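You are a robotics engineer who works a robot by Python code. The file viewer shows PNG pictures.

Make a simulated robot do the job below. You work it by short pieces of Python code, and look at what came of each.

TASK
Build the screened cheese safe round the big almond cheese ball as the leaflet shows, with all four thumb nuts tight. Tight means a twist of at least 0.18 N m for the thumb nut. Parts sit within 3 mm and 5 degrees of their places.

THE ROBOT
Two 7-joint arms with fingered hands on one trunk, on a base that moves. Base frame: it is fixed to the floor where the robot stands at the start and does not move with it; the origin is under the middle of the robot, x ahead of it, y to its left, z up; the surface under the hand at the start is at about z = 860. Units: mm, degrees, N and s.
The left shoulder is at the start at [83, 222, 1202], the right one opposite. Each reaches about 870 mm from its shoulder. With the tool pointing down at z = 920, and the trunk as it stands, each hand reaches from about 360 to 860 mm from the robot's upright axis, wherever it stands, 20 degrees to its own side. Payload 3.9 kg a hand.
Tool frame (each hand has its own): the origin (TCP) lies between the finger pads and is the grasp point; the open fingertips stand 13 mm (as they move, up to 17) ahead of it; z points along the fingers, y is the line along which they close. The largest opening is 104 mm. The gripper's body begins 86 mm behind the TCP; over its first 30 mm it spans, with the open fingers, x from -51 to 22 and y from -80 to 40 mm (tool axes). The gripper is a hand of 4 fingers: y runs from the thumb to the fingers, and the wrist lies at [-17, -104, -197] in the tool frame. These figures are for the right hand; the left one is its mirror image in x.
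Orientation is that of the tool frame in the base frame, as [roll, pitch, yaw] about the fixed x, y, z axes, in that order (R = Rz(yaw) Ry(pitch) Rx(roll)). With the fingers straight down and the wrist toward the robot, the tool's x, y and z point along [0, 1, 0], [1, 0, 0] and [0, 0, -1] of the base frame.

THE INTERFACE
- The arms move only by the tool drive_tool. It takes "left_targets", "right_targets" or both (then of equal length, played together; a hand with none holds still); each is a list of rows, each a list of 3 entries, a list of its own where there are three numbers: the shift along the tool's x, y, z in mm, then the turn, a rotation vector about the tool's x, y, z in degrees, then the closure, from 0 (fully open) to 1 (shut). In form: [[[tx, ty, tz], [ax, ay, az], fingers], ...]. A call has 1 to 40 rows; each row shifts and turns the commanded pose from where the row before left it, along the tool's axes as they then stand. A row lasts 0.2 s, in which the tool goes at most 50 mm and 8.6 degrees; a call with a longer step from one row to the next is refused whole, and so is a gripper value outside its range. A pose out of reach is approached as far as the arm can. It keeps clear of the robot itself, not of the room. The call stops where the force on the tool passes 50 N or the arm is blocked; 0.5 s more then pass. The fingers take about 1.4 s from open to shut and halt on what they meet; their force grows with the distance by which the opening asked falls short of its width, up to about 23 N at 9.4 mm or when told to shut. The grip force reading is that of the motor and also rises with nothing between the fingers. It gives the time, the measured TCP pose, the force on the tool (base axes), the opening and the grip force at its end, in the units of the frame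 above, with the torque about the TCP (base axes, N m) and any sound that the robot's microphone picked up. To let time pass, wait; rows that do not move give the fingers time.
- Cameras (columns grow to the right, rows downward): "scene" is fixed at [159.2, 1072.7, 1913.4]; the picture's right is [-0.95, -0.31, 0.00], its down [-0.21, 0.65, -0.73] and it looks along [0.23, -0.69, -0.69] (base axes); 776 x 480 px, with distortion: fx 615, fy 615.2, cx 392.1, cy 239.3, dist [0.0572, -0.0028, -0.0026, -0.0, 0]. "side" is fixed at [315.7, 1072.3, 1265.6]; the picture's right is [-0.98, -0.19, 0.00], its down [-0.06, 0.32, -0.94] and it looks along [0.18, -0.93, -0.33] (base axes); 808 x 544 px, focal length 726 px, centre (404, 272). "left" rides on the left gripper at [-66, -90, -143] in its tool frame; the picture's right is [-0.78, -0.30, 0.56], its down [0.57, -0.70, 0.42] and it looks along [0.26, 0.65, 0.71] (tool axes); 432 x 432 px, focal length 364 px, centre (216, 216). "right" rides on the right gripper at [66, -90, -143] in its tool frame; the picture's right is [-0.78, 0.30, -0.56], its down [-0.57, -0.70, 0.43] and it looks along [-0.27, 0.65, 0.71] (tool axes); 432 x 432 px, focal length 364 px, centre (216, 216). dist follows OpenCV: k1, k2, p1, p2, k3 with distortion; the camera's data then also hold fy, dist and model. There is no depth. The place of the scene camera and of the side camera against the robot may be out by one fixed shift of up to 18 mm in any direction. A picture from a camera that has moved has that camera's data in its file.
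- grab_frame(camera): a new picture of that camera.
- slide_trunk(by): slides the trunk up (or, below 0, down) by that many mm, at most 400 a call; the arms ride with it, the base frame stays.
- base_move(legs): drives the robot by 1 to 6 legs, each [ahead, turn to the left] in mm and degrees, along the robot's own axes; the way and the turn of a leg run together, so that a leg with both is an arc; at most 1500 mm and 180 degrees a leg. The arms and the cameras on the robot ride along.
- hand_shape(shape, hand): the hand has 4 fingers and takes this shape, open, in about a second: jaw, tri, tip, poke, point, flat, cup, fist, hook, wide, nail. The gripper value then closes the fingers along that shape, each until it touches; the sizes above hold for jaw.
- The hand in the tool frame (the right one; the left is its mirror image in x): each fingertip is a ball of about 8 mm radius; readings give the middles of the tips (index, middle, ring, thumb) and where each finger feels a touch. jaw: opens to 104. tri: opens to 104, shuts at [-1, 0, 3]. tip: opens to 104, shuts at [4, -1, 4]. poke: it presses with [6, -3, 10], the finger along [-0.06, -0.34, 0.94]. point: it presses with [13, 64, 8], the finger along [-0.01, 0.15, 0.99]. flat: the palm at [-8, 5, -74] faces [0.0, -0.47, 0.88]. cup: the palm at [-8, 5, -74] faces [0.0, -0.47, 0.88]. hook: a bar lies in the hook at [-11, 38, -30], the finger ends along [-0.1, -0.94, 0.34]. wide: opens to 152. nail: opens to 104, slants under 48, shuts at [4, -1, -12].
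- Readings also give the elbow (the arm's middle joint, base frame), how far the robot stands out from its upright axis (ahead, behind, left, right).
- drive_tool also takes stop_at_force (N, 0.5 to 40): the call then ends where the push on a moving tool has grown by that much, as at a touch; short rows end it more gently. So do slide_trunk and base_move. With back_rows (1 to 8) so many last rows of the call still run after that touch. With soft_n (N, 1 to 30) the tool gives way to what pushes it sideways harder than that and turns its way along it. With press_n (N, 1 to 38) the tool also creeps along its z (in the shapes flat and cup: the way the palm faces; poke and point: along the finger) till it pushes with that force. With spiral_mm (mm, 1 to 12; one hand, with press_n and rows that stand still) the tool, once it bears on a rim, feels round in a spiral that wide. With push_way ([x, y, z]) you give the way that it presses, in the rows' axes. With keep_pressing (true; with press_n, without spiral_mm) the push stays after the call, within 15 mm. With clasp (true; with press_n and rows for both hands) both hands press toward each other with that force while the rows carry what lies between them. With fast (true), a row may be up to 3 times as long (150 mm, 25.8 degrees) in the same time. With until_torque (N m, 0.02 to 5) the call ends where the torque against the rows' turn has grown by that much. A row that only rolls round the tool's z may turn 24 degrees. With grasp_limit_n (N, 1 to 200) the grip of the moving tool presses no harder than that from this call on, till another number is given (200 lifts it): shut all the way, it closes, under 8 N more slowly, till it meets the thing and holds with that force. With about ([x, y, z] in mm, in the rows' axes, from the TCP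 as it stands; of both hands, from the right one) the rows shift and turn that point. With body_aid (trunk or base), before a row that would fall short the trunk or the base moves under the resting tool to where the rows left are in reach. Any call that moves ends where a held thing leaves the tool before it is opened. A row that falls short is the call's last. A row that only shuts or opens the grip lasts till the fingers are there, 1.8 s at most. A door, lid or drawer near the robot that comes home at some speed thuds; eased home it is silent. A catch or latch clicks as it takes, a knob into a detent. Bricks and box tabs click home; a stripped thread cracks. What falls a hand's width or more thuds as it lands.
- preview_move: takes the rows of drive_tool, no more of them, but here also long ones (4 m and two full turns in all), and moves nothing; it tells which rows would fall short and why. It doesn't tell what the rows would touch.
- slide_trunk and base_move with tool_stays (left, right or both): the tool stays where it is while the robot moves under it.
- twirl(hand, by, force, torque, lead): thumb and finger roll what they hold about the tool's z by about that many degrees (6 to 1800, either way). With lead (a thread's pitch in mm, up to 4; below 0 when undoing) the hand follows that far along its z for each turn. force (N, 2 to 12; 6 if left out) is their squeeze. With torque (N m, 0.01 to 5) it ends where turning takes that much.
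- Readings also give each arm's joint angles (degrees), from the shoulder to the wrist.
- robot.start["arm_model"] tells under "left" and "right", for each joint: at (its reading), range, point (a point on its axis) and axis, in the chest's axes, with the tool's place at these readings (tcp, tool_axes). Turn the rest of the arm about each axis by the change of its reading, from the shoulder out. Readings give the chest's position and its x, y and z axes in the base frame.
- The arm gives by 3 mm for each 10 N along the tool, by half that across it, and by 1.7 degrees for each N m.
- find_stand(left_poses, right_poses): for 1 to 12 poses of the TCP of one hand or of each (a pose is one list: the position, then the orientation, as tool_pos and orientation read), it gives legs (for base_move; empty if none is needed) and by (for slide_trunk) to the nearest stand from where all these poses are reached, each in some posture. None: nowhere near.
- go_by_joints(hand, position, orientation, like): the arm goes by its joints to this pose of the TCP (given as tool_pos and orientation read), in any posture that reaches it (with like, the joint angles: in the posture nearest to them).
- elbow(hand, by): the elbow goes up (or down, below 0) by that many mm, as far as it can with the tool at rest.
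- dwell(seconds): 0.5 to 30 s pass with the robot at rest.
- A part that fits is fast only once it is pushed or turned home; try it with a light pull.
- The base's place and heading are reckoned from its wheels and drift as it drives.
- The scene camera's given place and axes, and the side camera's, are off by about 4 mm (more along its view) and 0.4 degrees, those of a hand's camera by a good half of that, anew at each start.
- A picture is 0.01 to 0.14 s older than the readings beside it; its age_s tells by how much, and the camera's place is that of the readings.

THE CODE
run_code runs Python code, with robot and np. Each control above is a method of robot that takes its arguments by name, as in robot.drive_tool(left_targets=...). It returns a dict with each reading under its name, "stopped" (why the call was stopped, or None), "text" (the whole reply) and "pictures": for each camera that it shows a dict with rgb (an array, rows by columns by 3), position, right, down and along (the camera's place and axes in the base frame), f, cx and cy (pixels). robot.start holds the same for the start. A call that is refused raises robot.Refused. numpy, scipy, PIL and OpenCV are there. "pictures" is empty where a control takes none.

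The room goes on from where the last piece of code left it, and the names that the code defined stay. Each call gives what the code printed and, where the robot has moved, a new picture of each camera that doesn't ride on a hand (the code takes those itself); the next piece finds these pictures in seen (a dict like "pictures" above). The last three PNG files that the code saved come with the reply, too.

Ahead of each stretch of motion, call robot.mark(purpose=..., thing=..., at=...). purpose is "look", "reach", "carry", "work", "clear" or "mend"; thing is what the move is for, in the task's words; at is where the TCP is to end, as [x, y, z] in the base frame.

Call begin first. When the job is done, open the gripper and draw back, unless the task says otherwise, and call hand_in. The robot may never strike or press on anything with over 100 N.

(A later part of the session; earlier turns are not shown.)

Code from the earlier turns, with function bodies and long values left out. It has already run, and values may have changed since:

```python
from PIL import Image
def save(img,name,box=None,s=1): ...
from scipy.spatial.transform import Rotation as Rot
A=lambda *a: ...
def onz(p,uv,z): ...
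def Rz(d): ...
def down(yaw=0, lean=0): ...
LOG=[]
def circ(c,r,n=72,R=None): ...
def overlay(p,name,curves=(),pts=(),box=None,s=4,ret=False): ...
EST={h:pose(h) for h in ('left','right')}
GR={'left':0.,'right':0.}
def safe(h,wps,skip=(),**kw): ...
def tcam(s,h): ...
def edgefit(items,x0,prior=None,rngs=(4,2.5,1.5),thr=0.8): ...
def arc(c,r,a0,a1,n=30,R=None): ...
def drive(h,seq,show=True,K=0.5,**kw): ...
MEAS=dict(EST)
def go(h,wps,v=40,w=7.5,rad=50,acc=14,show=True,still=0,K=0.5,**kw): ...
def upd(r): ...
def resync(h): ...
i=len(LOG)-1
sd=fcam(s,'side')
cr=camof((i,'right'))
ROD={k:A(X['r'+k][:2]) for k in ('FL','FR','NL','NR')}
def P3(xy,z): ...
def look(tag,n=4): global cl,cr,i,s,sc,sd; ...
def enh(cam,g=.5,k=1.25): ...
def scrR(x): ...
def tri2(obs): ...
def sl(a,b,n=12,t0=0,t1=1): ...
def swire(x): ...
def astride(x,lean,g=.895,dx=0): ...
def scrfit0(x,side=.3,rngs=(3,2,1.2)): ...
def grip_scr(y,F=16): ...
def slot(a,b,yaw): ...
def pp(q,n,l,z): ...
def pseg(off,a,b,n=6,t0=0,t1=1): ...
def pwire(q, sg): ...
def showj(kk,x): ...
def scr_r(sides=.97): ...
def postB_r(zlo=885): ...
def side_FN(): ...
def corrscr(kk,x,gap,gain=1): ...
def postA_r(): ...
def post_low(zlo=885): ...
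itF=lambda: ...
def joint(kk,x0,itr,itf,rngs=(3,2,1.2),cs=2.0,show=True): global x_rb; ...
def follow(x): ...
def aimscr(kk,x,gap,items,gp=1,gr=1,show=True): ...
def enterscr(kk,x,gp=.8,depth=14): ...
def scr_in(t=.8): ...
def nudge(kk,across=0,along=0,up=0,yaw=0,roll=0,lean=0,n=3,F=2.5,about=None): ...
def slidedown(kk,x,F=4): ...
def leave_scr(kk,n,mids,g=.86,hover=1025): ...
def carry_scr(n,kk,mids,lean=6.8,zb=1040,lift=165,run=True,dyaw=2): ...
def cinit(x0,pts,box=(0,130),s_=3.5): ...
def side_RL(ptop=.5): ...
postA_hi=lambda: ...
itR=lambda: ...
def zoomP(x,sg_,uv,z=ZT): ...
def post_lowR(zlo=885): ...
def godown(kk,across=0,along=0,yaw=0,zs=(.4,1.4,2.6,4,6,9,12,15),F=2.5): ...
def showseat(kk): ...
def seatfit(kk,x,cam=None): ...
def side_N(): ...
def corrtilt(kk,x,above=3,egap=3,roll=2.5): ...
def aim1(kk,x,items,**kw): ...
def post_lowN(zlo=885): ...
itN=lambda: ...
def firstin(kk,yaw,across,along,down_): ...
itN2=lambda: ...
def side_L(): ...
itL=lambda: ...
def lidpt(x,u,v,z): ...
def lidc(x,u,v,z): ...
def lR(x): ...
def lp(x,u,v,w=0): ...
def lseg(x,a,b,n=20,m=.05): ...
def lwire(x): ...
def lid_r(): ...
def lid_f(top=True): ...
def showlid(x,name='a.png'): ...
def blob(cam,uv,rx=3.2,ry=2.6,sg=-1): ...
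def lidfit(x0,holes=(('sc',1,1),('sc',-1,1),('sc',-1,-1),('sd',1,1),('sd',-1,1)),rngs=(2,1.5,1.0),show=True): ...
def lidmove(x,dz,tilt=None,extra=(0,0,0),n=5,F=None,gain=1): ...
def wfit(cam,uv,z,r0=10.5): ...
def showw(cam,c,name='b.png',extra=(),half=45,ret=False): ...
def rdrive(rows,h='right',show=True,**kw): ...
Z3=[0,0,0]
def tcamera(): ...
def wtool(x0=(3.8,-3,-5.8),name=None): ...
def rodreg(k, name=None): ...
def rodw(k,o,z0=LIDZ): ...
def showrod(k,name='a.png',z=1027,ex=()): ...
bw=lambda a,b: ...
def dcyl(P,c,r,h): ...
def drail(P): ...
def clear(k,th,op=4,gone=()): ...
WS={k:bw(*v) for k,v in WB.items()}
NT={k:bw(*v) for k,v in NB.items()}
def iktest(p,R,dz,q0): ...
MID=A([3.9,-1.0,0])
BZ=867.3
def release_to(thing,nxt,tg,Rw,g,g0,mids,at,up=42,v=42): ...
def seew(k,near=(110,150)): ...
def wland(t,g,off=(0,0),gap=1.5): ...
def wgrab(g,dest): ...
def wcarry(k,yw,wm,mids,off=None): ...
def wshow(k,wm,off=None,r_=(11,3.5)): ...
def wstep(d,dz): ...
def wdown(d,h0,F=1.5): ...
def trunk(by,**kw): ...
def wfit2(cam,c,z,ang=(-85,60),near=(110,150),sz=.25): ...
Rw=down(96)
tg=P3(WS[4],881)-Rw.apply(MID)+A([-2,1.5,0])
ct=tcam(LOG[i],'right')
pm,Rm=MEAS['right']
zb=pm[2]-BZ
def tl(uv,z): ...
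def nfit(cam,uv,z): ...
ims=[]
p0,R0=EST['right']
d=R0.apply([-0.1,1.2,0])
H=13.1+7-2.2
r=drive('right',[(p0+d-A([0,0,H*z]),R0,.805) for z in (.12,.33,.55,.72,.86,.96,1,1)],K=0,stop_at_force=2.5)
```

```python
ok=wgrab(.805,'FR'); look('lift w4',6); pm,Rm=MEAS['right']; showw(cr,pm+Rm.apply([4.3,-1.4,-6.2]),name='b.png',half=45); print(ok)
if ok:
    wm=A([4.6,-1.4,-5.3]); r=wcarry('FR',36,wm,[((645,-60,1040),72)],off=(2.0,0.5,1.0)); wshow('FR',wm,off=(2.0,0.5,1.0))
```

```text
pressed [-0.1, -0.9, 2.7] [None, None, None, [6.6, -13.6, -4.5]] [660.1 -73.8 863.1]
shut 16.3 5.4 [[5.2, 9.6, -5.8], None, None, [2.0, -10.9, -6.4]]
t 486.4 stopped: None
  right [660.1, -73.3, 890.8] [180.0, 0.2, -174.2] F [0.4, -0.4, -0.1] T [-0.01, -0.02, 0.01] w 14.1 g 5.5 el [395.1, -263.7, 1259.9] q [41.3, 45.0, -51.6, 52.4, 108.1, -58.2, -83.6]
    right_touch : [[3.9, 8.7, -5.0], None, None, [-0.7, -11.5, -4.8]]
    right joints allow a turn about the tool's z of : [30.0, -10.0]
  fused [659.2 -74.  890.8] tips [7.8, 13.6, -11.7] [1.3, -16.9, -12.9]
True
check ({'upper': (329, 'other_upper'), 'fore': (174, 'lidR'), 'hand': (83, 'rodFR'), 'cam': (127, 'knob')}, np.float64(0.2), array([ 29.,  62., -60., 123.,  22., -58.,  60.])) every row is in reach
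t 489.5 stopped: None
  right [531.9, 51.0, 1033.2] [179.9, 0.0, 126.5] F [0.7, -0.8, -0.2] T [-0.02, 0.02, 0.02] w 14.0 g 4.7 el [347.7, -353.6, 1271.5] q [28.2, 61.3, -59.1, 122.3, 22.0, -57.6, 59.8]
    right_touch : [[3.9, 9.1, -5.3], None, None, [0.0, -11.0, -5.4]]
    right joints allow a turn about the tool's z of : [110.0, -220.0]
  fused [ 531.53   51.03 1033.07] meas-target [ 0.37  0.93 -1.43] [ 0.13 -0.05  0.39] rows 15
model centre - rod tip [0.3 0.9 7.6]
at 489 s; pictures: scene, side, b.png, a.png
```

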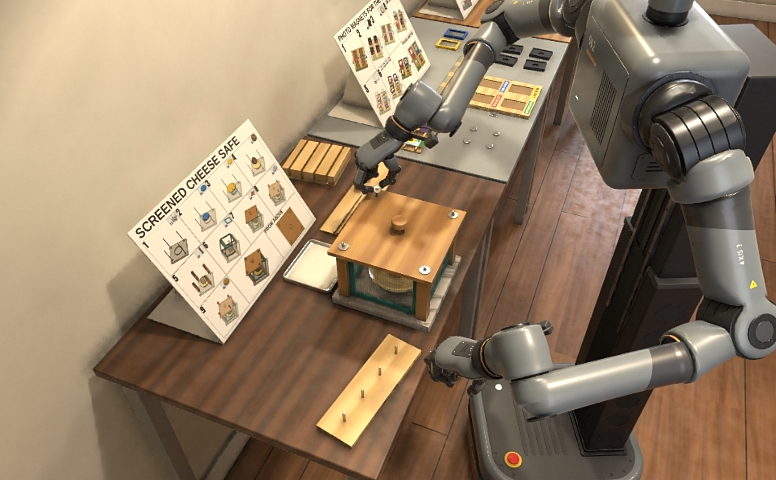

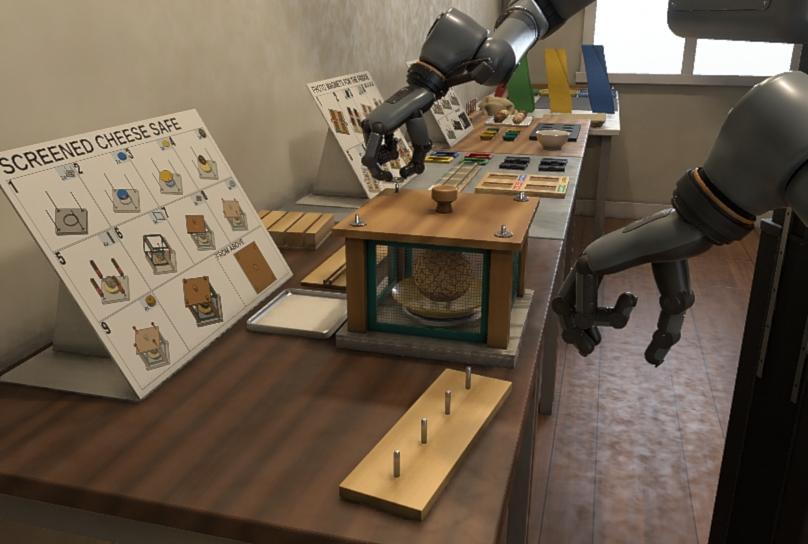

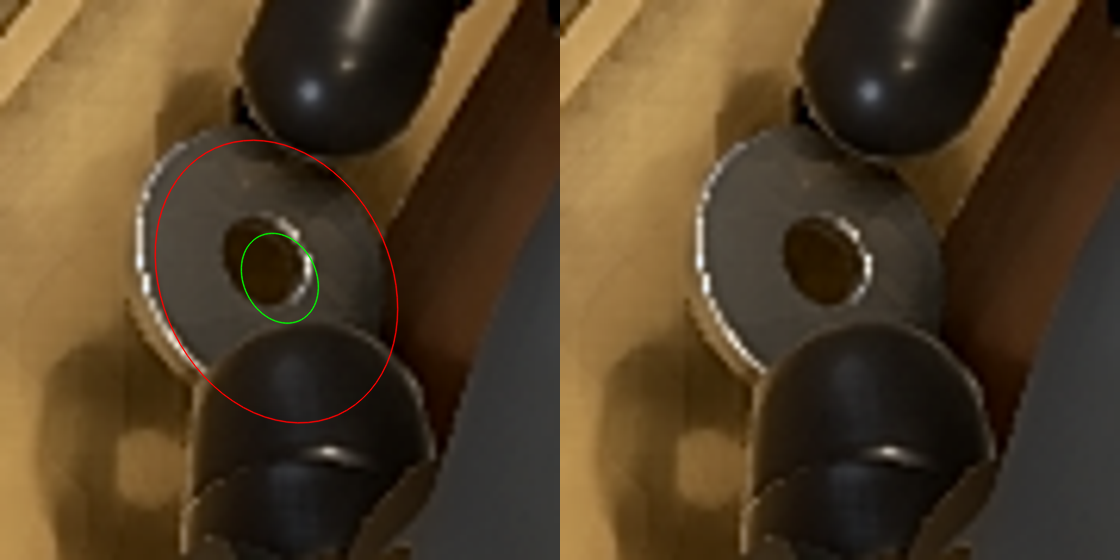

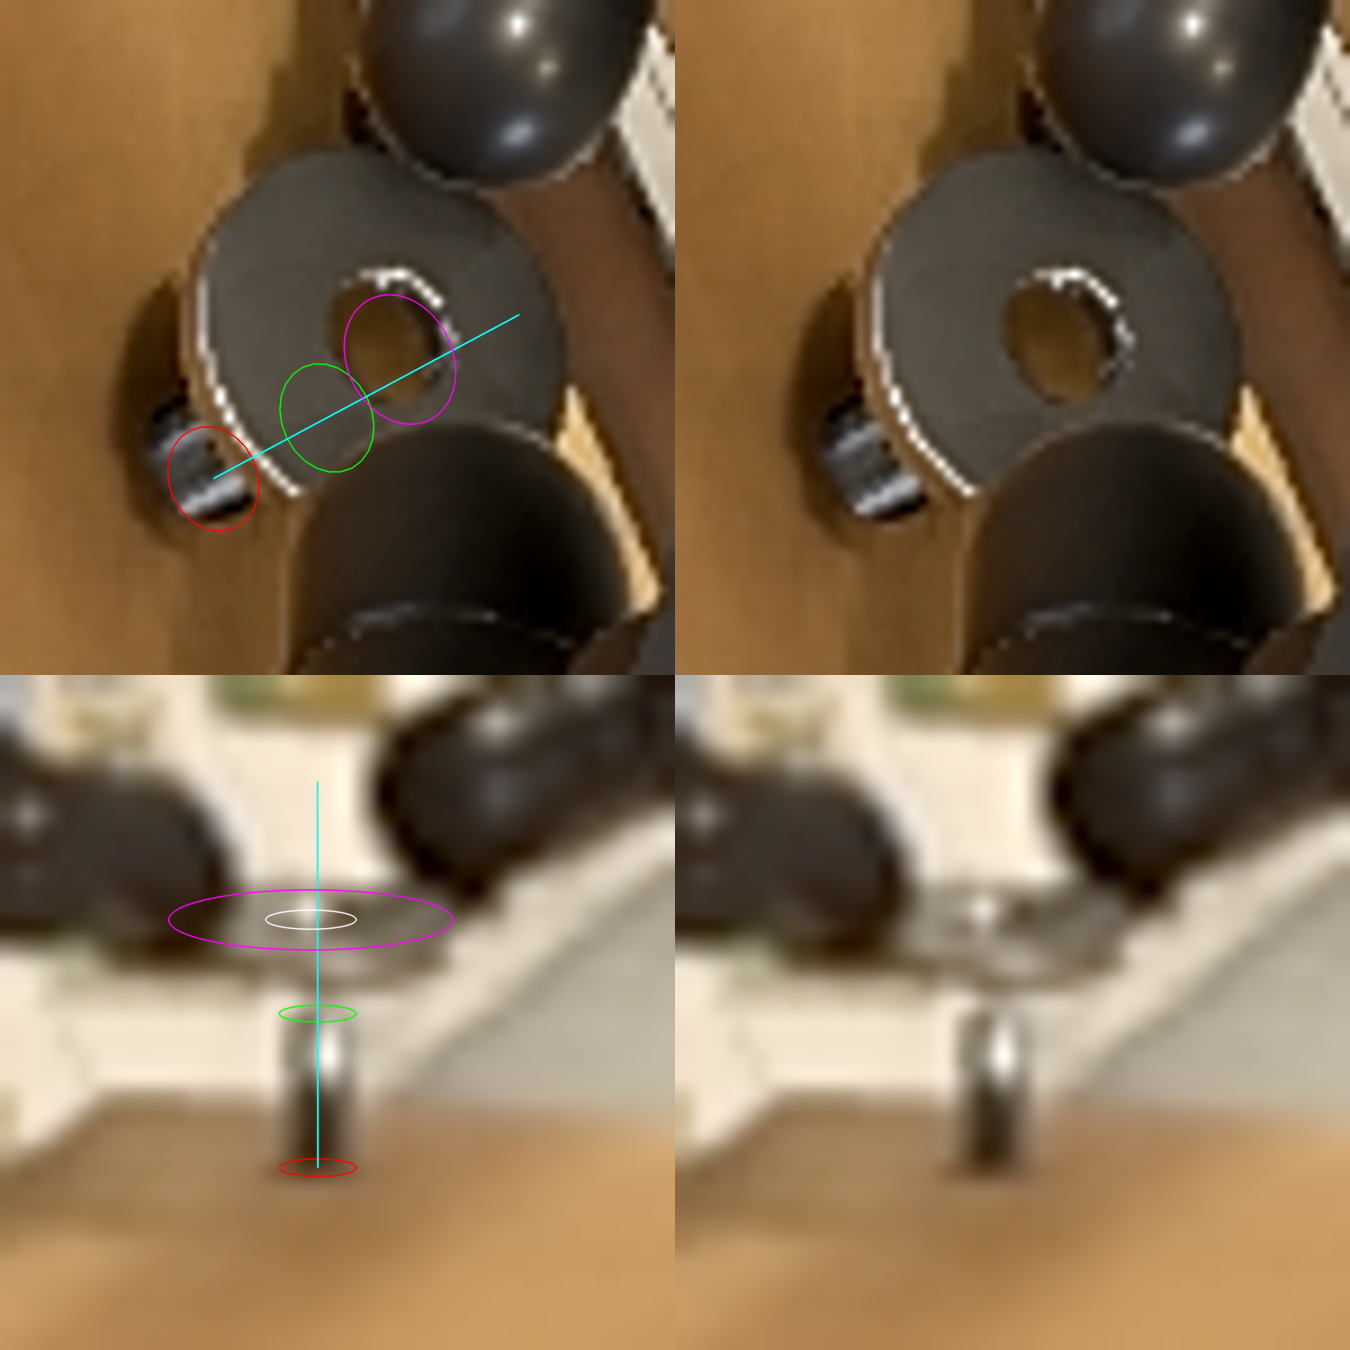

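```python
r=wdown(A([0.0,-1.0]),6.6,F=2.0); look('w4 down',6); showrod('FR')
```

```text
t 492.0 stopped: stopped in row 10 (right hand): the force on the tool changed by as much as was asked; the commanded pose now lies on the row's line, as far along as the tool got
  right [530.7, 49.1, 1019.1] [179.9, -0.1, 126.5] F [0.2, -0.1, -0.3] T [0.0, 0.0, 0.01] w 14.9 g 4.8 el [344.2, -350.8, 1264.4] q [27.0, 60.3, -59.7, 120.6, 20.2, -56.1, 59.8]
    right_touch : [[3.4, 7.5, -6.2], None, None, [0.3, -12.0, -5.0]]
    right joints allow a turn about the tool's z of : [80.0, -220.0]
    stopped in row 10 (right hand) : the force on the tool changed by as much as was asked; the commanded pose now lies on the row's line, as far along as the tool got
  fused [ 530.79   49.12 1019.29] meas-target [-0.37  0.02  6.39] [ 0.16 -0.    0.4 ] rows 13
below tip 7.181004405857516
at 492 s; pictures: scene, side, a.png
```

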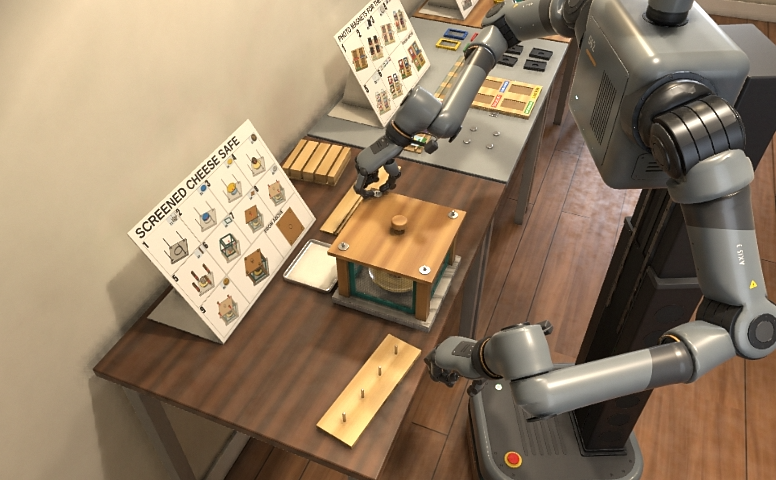

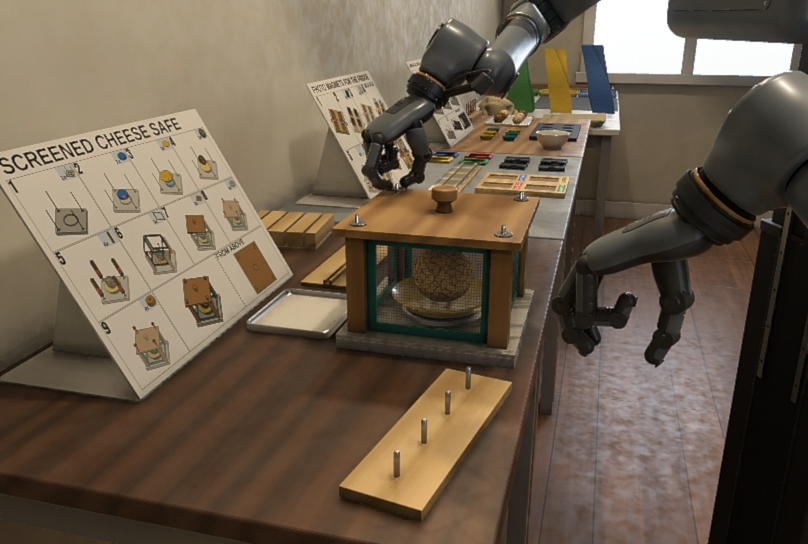

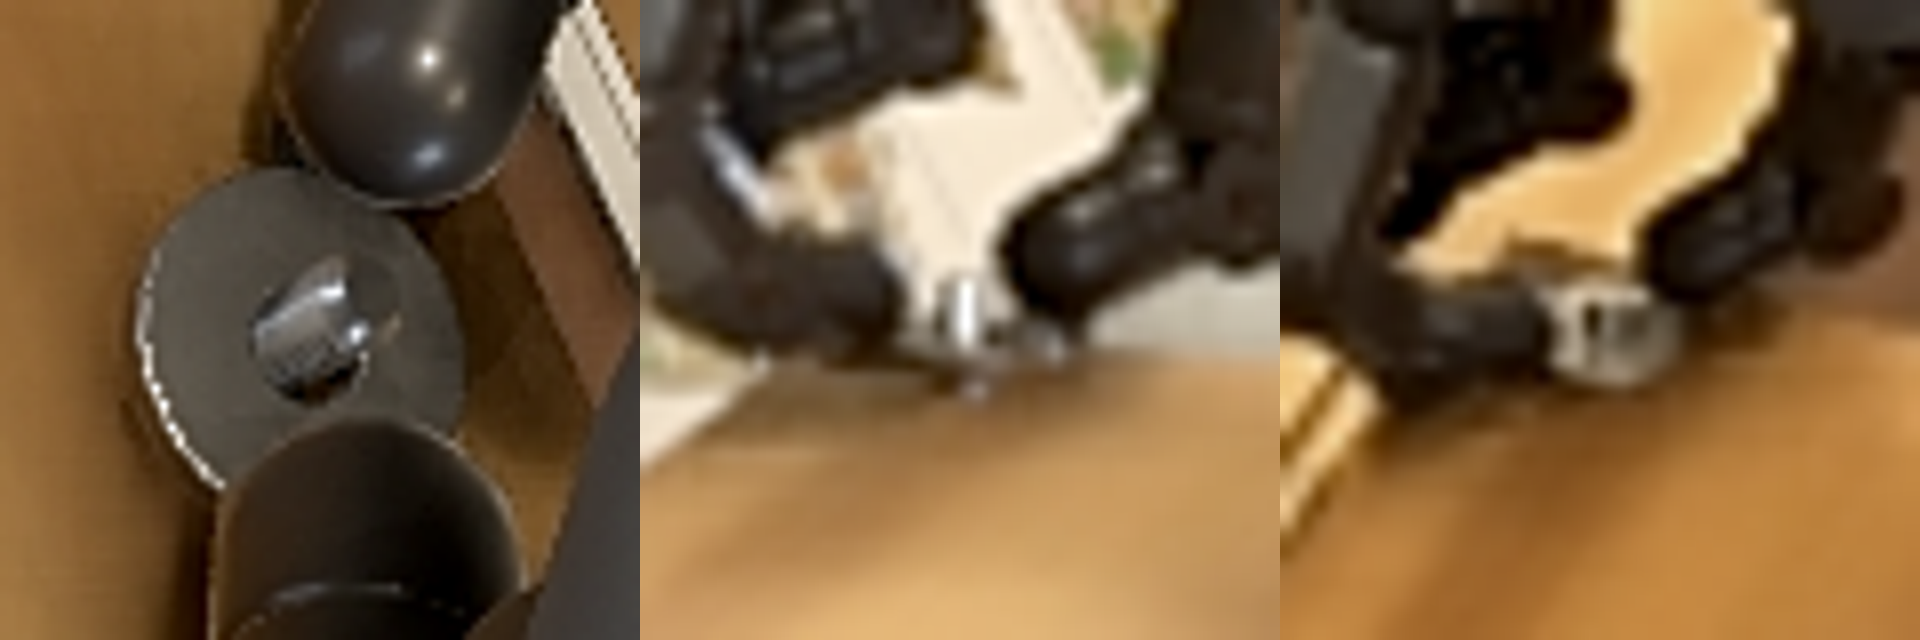

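```python
p0,R0=EST['right']; d=A([0.2,0.7,0])
r=drive('right',[(p0+d-A([0,0,z]),R0,1) for z in (.6,1.8,3,3.8,4.6)],K=0,stop_at_force=2.5)
p0,R0=EST['right']; robot.mark(purpose='clear',thing='washer',at=[580,-30,1070])
drive('right',[(p0+A([0,0,.6]),R0,.78)],K=0,show=False)
r=go('right',[(p0+A([0,0,36]),R0,.76),(A([585,-30,1070]),down(36),.45)],v=32,acc=10,rad=25,show=False,K=0)
NT[1]=A([640.8,-176.3])
robot.mark(purpose='reach',thing='thumb nut',at=P3(NT[1],879).round().tolist())
r=robot.hand_shape(shape='tip',hand='right'); upd(r); GR['right']=0; resync('right'); print(r['right_fingertips'])
Rn=down(36); tg=P3(NT[1],900)-Rn.apply(MID)
wps=[(tg+A([-8,25,100]),Rn,.5),(tg,Rn,.63)]; kw=dict(v=40,acc=12,rad=60)
if safe('right',wps,**kw):
    r=go('right',wps,still=1,K=0,**kw); print(r['right_fingertips']); look('hover n1',8); save(cr['rgb'],'b.png',None,2.4)
    save(enh(sd,.8,1.1)['rgb'],'a.png',(325,170,555,260),6)
```

```text
t 493.4 stopped: None
  right [531.2, 49.0, 1015.9] [179.9, -0.1, 126.5] F [1.1, -0.1, 2.0] T [-0.01, -0.01, 0.01] w 15.0 g 4.8 el [341.6, -352.5, 1264.8] q [26.8, 60.0, -59.8, 120.0, 19.8, -55.8, 59.9]
    right_touch : [[3.0, 8.6, -5.9], None, None, [-0.1, -12.4, -5.2]]
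    right joints allow a turn about the tool's z of : [80.0, -220.0]
  fused [ 530.12   49.51 1015.02] meas-target [-0.87 -0.31  0.34] [0.02 0.01 0.02] rows 5
[[11.8, 58.5, 2.8], [-11.1, -3.7, -45.5], [-29.6, -6.4, -54.1], [0.2, -58.8, 2.1]]
check ({'upper': (329, 'other_upper'), 'fore': (235, 'rodFR'), 'hand': (152, 'lidF'), 'cam': (171, 'lidR')}, np.float64(0.1), array([ 20.,  71., -59.,  90.,  46., -17.,  29.])) every row is in reach
t 500.5 stopped: None
  right [643.0, -178.7, 900.4] [-180.0, 0.2, 126.1] F [-0.2, 0.1, -0.5] T [0.03, -0.01, 0.03] w 37.7 g 0.2 el [318.9, -398.0, 1293.9] q [19.9, 70.7, -59.8, 89.7, 45.5, -16.9, 30.0]
    right joints allow a turn about the tool's z of : [170.0, 0.0]
  fused [ 642.54 -178.7   899.66] meas-target [-1.36  0.17 -0.34] [-0.2  -0.01  0.05] rows 11
[[8.9, 25.8, 4.2], [-11.2, -4.0, -44.7], [-30.0, -7.1, -52.4], [-0.4, -27.6, 3.3]]
at 500 s; pictures: scene, side, b.png, a.png
```

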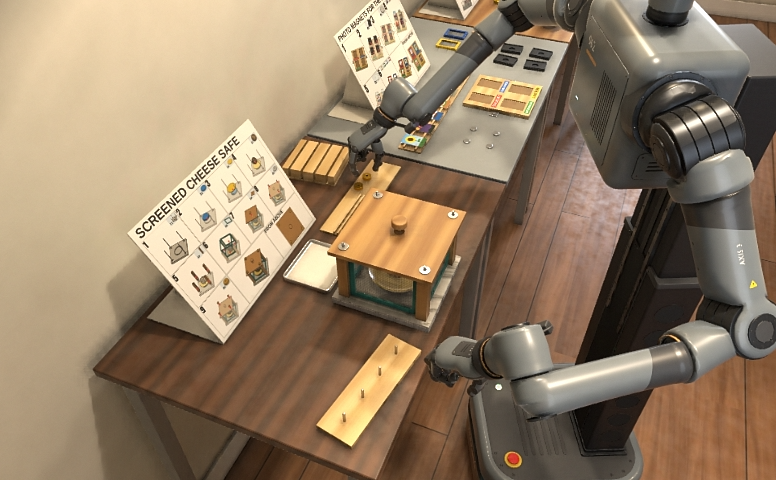

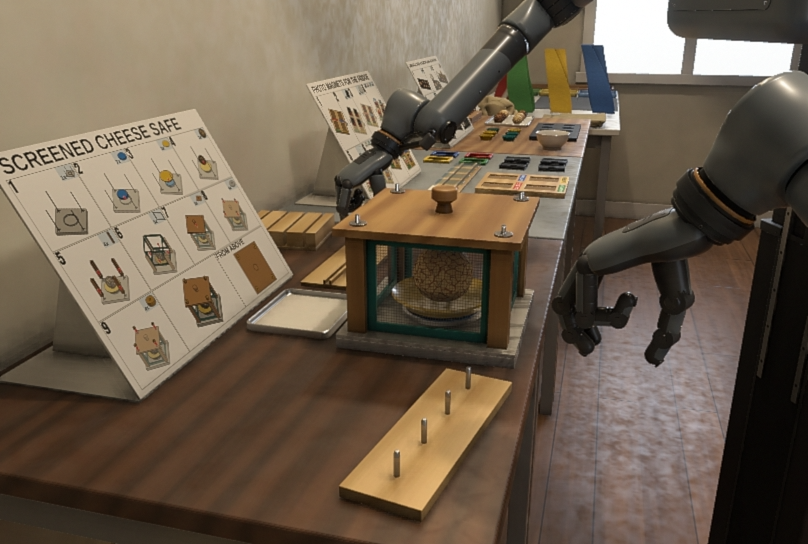

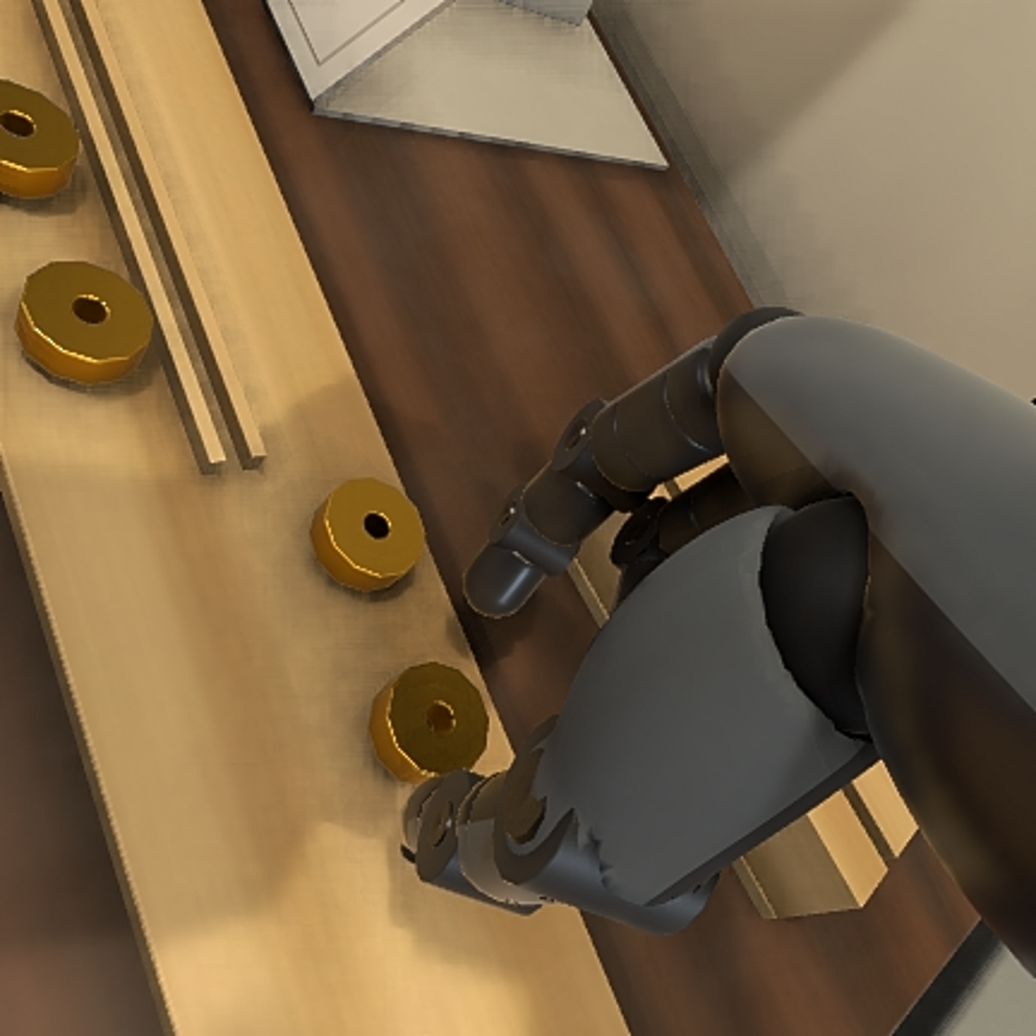

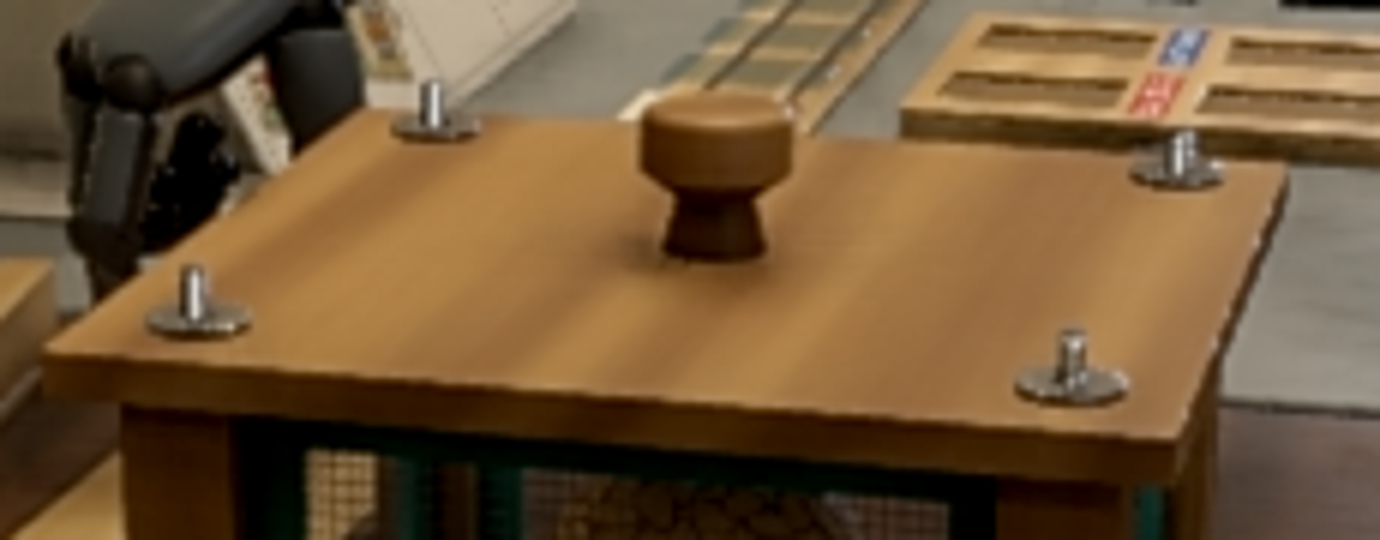

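```python
def gon(c,R_,ph,a0=0,a1=360,n=72,Rm=None):
    t=np.linspace(a0,a1,n); r_=R_*np.cos(np.pi/12)/np.cos(np.radians((t-ph)%30-15)); v=np.stack([r_*np.cos(np.radians(t)),r_*np.sin(np.radians(t)),0*t],1)
    return A(c)+(v if Rm is None else Rm.apply(v))
NH=10.0; NR_=13.0
def nfit2(cam,c,z,far=(-85,85),near=(120,240),free=False):
    vb=np.degrees(np.arctan2(*(P3(c,z)-cam['position'])[1::-1])); best=None
    its=[(cam,lambda x:gon(P3(x[:2],z),x[3],x[2],vb+far[0],vb+far[1],40)),(cam,lambda x:arc(P3(x[:2],z-.2),x[5],vb+100,vb+260,12)),(cam,lambda x:gon(P3(x[:2],z-x[4]),x[3],x[2],vb+near[0],vb+near[1],24))]
    for ph in (0,10,20):
        x,e=edgefit(its,[c[0],c[1],ph,NR_,NH-.4,3.3],prior=lambda x:A([(x[3]-NR_)/(1 if free else .05),(x[4]-NH+.4)/(2 if free else .3),(x[5]-3.3)/.3]),rngs=(4,2,1.2))
        if best is None or e<best[1]: best=(x,e)
    return best
def seen_(k,name='b.png',**kw):
    c=NT[k]
    for _ in range(2): x,e=nfit2(cr,c,BZ+NH,**kw); c=x[:2]
    pm,Rm=MEAS['right']; t=Rm.inv().apply(P3(c,BZ+NH)-pm); print('nut',x.round(2).tolist(),round(e,2),'in tool',t.round(2))
    overlay(enh(cr,.8,1.1),name,[gon(P3(c,BZ+NH),x[3],x[2]),circ(P3(c,BZ+NH),x[5]),gon(P3(c,BZ+NH-x[4]),x[3],x[2])],box=(120,200,280,370),s=5.5); return t,x
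t,xn=seen_(1,far=(-45,85),near=(110,200),free=True)
x2,e2=nfit2(cr,NT[2],BZ+NH,free=True); print(x2.round(2),e2); x3,e3=nfit2(cr,NT[3],BZ+NH,free=True); print(x3.round(2),e3)
```

```text
nut [641.49, -176.49, 6.16, 13.03, 9.0, 3.14] 0.08 in tool [ 2.5  0.5 22.4]
[ 649.  -129.9    6.9   13.1    9.1    3.2] 0.14664377251899052
[606.1 -65.6  15.8  13.2  12.    3.2] 0.1413596182086234
at 500 s; pictures: b.png
```

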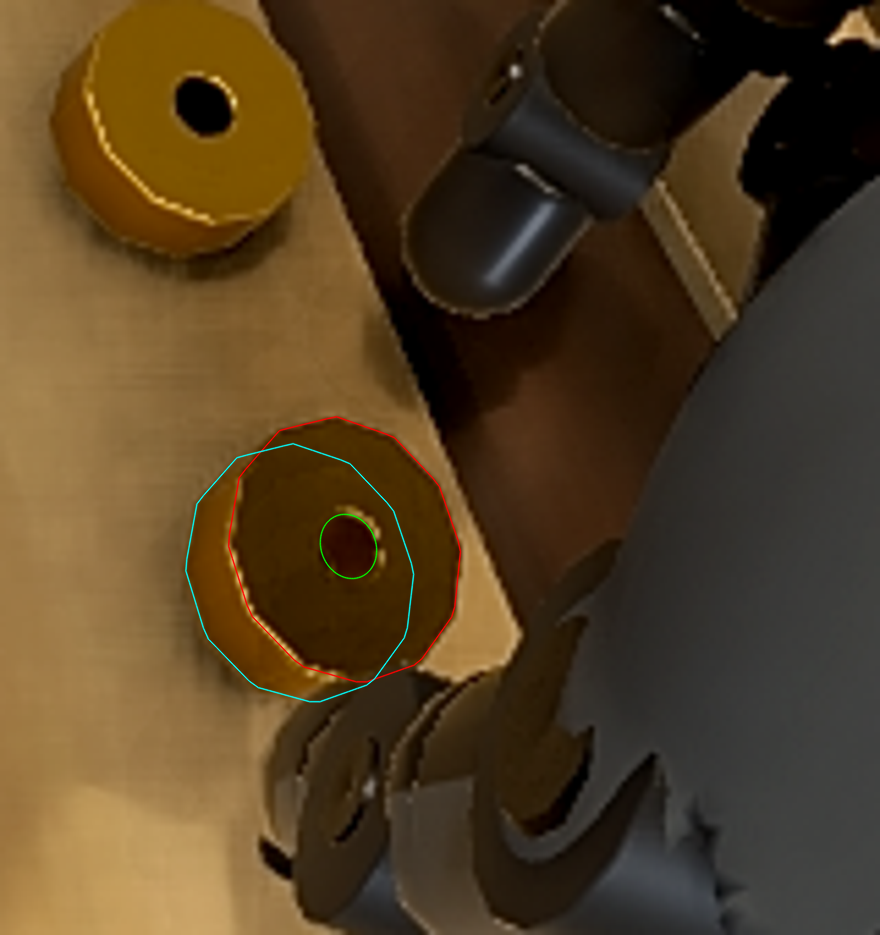

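```python
MIDN=A([4.35,-0.15,0])
def nland(t,x,g=.63,gap=0.6):
    p0,R0=EST['right']; pm,Rm=MEAS['right']; yw=np.degrees(np.arctan2(*Rm.apply([0,1,0])[1::-1]))
    dy=((x[2]+15)-(yw+11.5)+15)%30-15; print('turn',dy)
    c=p0+R0.apply([t[0],t[1],0]); H=t[2]+NH-12-gap; seq=[]
    for f,z in ((.4,.1),(.8,.3),(1,.52),(1,.72),(1,.88),(1,.97),(1,1),(1,1)):
        R=Rz(dy*f)*R0; m=(p0+R0.apply(MIDN))*(1-f)+c*f; seq.append((m-R.apply(MIDN)-A([0,0,H*z]),R,g))
    return drive('right',seq,K=0,stop_at_force=2.0)
r=nland(t,xn); look('at n1',6); t,xn=seen_(1,far=(-45,85),near=(110,170))
```

```text
turn 3.6058319757543167
t 502.7 stopped: stopped in row 8 (right hand): the force on the tool changed by as much as was asked; the commanded pose now lies on the row's line, as far along as the tool got
  right [645.6, -179.6, 880.1] [-179.8, 0.0, 129.4] F [-0.7, 0.4, 0.2] T [0.01, 0.03, 0.03] w 38.0 g 0.0 el [332.6, -384.1, 1294.2] q [24.8, 69.3, -66.6, 85.4, 53.2, -12.8, 22.1]
    right_touch : [None, None, None, [3.9, -32.2, 13.2]]
    right joints allow a turn about the tool's z of : [160.0, 0.0]
    stopped in row 8 (right hand) : the force on the tool changed by as much as was asked; the commanded pose now lies on the row's line, as far along as the tool got
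  fused [ 645.01 -178.97  880.73] meas-target [-0.72  0.87  0.48] [-0.07  0.14 -0.17] rows 8
nut [641.88, -176.81, 4.56, 13.0, 9.42, 3.32] 0.09 in tool [ 3.6 -1.   3.4]
at 503 s; pictures: scene, side, b.png
```

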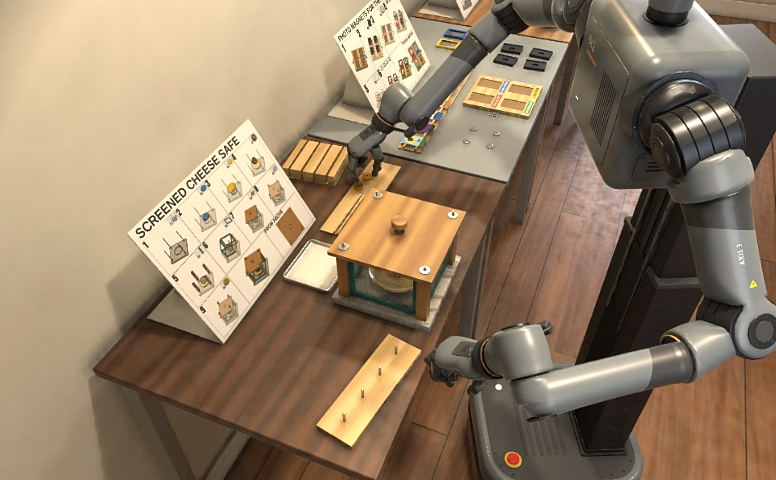

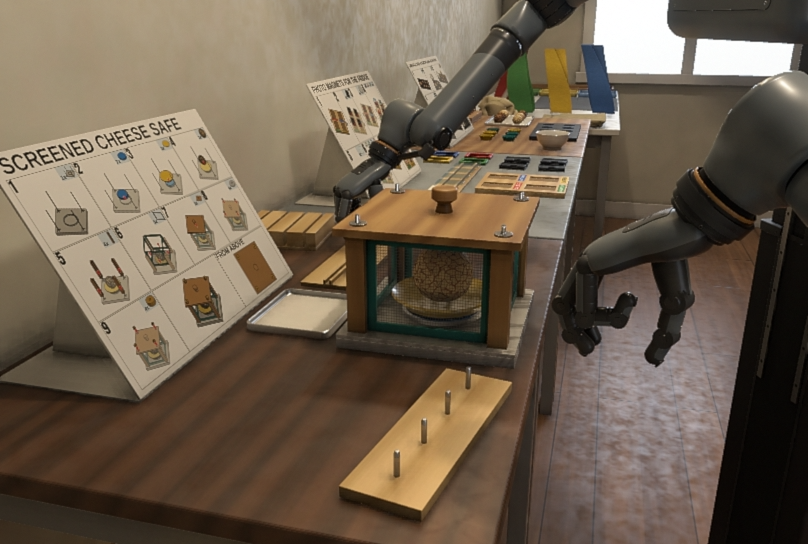

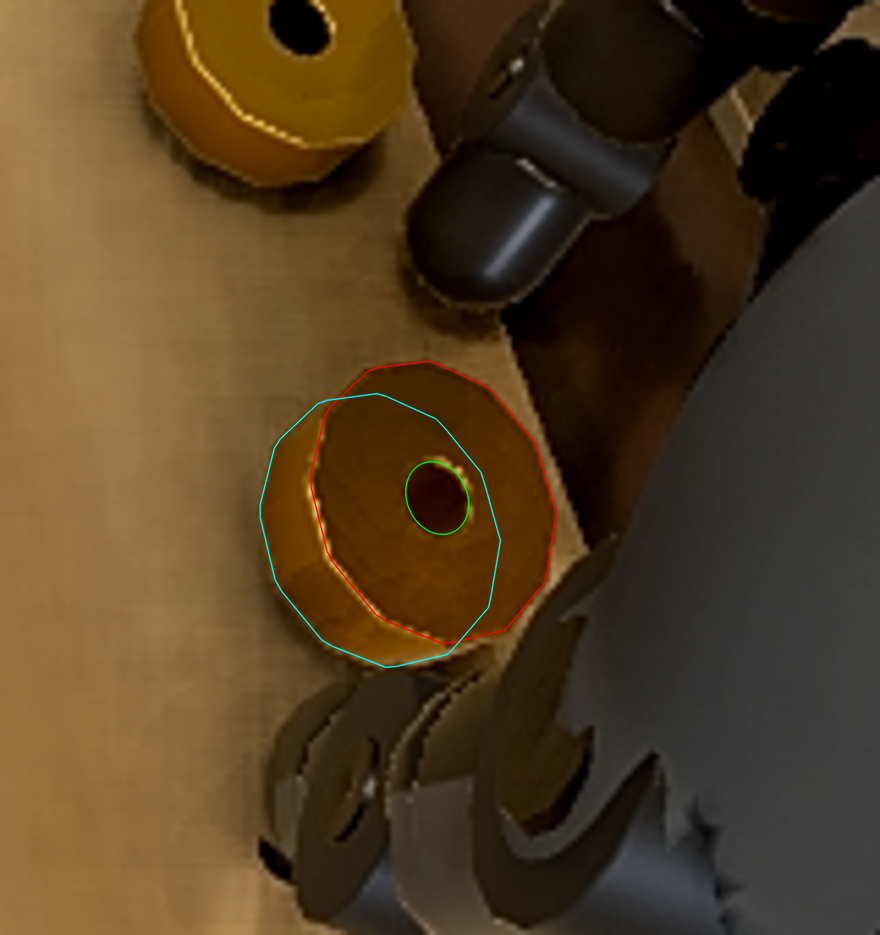

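```python
r=rdrive([[[-0.5,-0.4,0.3],Z3,.68],[Z3,Z3,1],[Z3,Z3,1]],grasp_limit_n=7)
robot.mark(purpose='carry',thing='thumb nut',at=P3(ROD['FL'],1044).round().tolist())
if 18<r['right_gripper_width']<28:
    r=rdrive([[[0,0,-2],Z3,1],[[0,0,-4],Z3,1],[[0,0,-6],Z3,1],[Z3,Z3,1]])
look('lift n1',8); save(enh(cr,.8,1.1)['rgb'],'b.png',(140,220,260,340),8)
```

```text
t 504.6 stopped: None
  right [646.6, -180.5, 881.0] [-179.9, 0.0, 129.4] F [-0.2, 0.0, 2.2] T [0.0, 0.0, 0.03] w 19.2 g 6.8 el [330.2, -384.2, 1293.1] q [24.9, 69.4, -66.7, 85.3, 53.5, -12.6, 21.9]
    left_mean force : [0.11, -0.06, 0.1]
    right_mean force : [-0.07, -0.36, 1.14]
    right_touch : [[6.6, 11.3, 3.7], None, None, [1.7, -11.9, 3.1]]
    right joints allow a turn about the tool's z of : [160.0, 0.0]
  fused [ 645.7 -180.2  880.8] tips [7.8, 16.4, 3.7] [-1.3, -18.2, 1.8]
t 505.7 stopped: None
  right [645.4, -178.7, 892.7] [180.0, 0.1, 129.5] F [-0.1, 0.2, -0.2] T [-0.02, 0.0, -0.01] w 18.8 g 6.8 el [330.1, -388.8, 1298.6] q [24.8, 70.9, -66.1, 87.4, 53.4, -13.4, 22.6]
    right_touch : [[6.8, 10.6, 3.5], None, None, [1.1, -12.6, 3.3]]
    right joints allow a turn about the tool's z of : [170.0, 0.0]
  fused [ 645.3 -178.8  892.3] tips [7.8, 17.1, 4.1] [-1.3, -18.2, 1.8]
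at 506 s; pictures: scene, side, b.png
```

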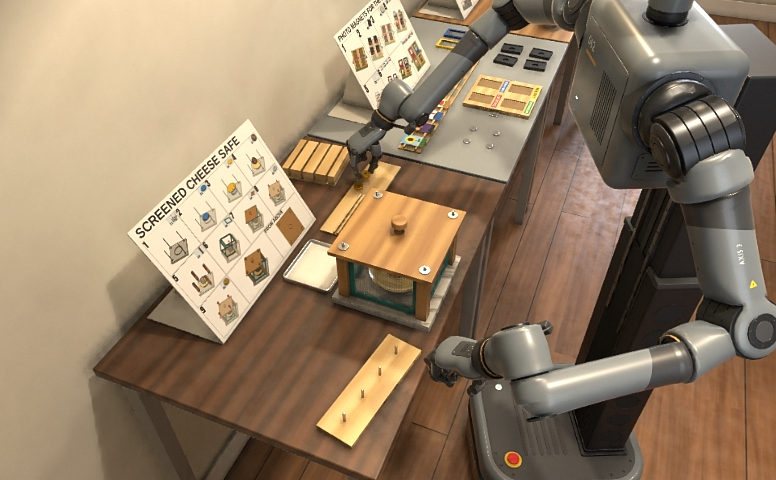

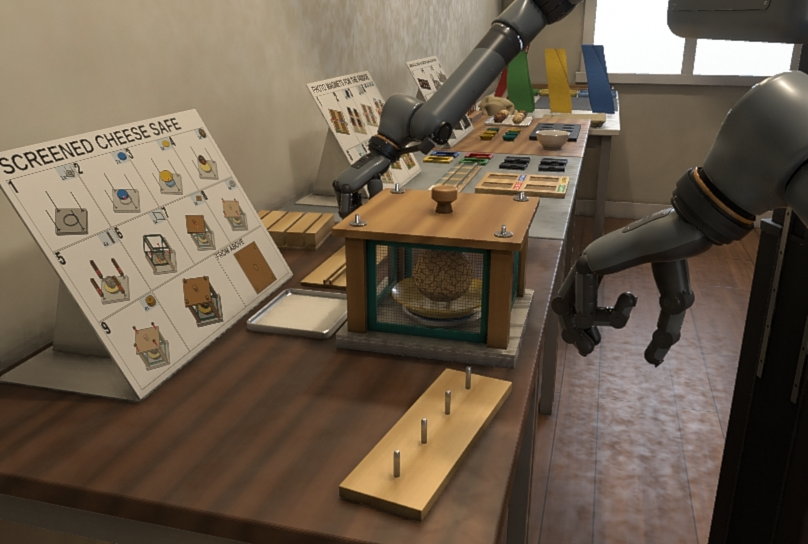

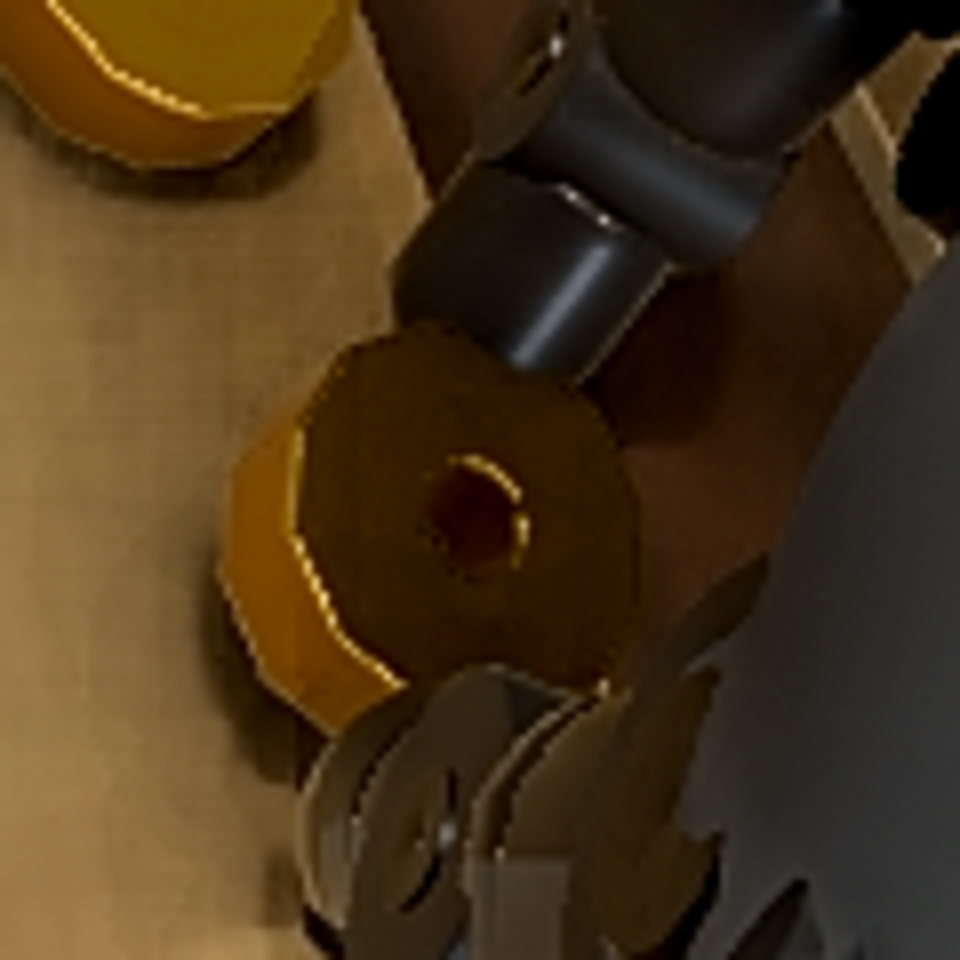

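```python
def ntool(x0=None,name='b.png',sz=.4):
    ct=tcam(LOG[i],'right'); Rr=lambda x:Rot.from_rotvec(np.radians([x[3],x[4],0])); dn=lambda x,h:x[:3]+Rr(x).apply([0,0,h])
    # tool-frame bearings: camera lies toward -55 deg, index at 78, thumb at 258
    its=[(ct,lambda x:gon(x[:3],13,x[5],115,185,20,Rr(x))),(ct,lambda x:gon(x[:3],13,x[5],35,58,6,Rr(x))),(ct,lambda x:arc(dn(x,.2),3.25,-130,20,12,Rr(x))),(ct,lambda x:gon(dn(x,9.3),13,x[5],-45,20,18,Rr(x))),(ct,lambda x:gon(dn(x,.3),12.85,x[5],-62,15,18,Rr(x)))]
    x0=A([3.8,-.7,3.2,0,0,3.]) if x0 is None else A(x0); best=None
    for ph in (0,10,20):
        y0=x0.copy(); y0[5]+=ph; x,e=edgefit(its,y0,prior=lambda x:A([(x[2]-x0[2])/sz,x[3]/6,x[4]/6]),rngs=(3,1.6,1))
        if best is None or e<best[1]: best=(x,e,edgefit.sd)
    x,e,sd_=best; print('nut in tool',x.round(2).tolist(),round(e,2),sd_.round(2).tolist())
    if name: overlay(enh(ct,.6,1.35),name,[gon(x[:3],13,x[5],Rm=Rr(x)),circ(x[:3],3.25,R=Rr(x)),gon(dn(x,9.3),13,x[5],Rm=Rr(x))],box=(150,245,240,335),s=10)
    return x
nt=ntool()
```

```text
nut in tool [4.7, 1.43, 3.22, 1.49, 0.19, 2.7] 0.2 [0.09, 0.16, 0.2, 1.05, 0.72, 1.7]
at 506 s; pictures: b.png
```

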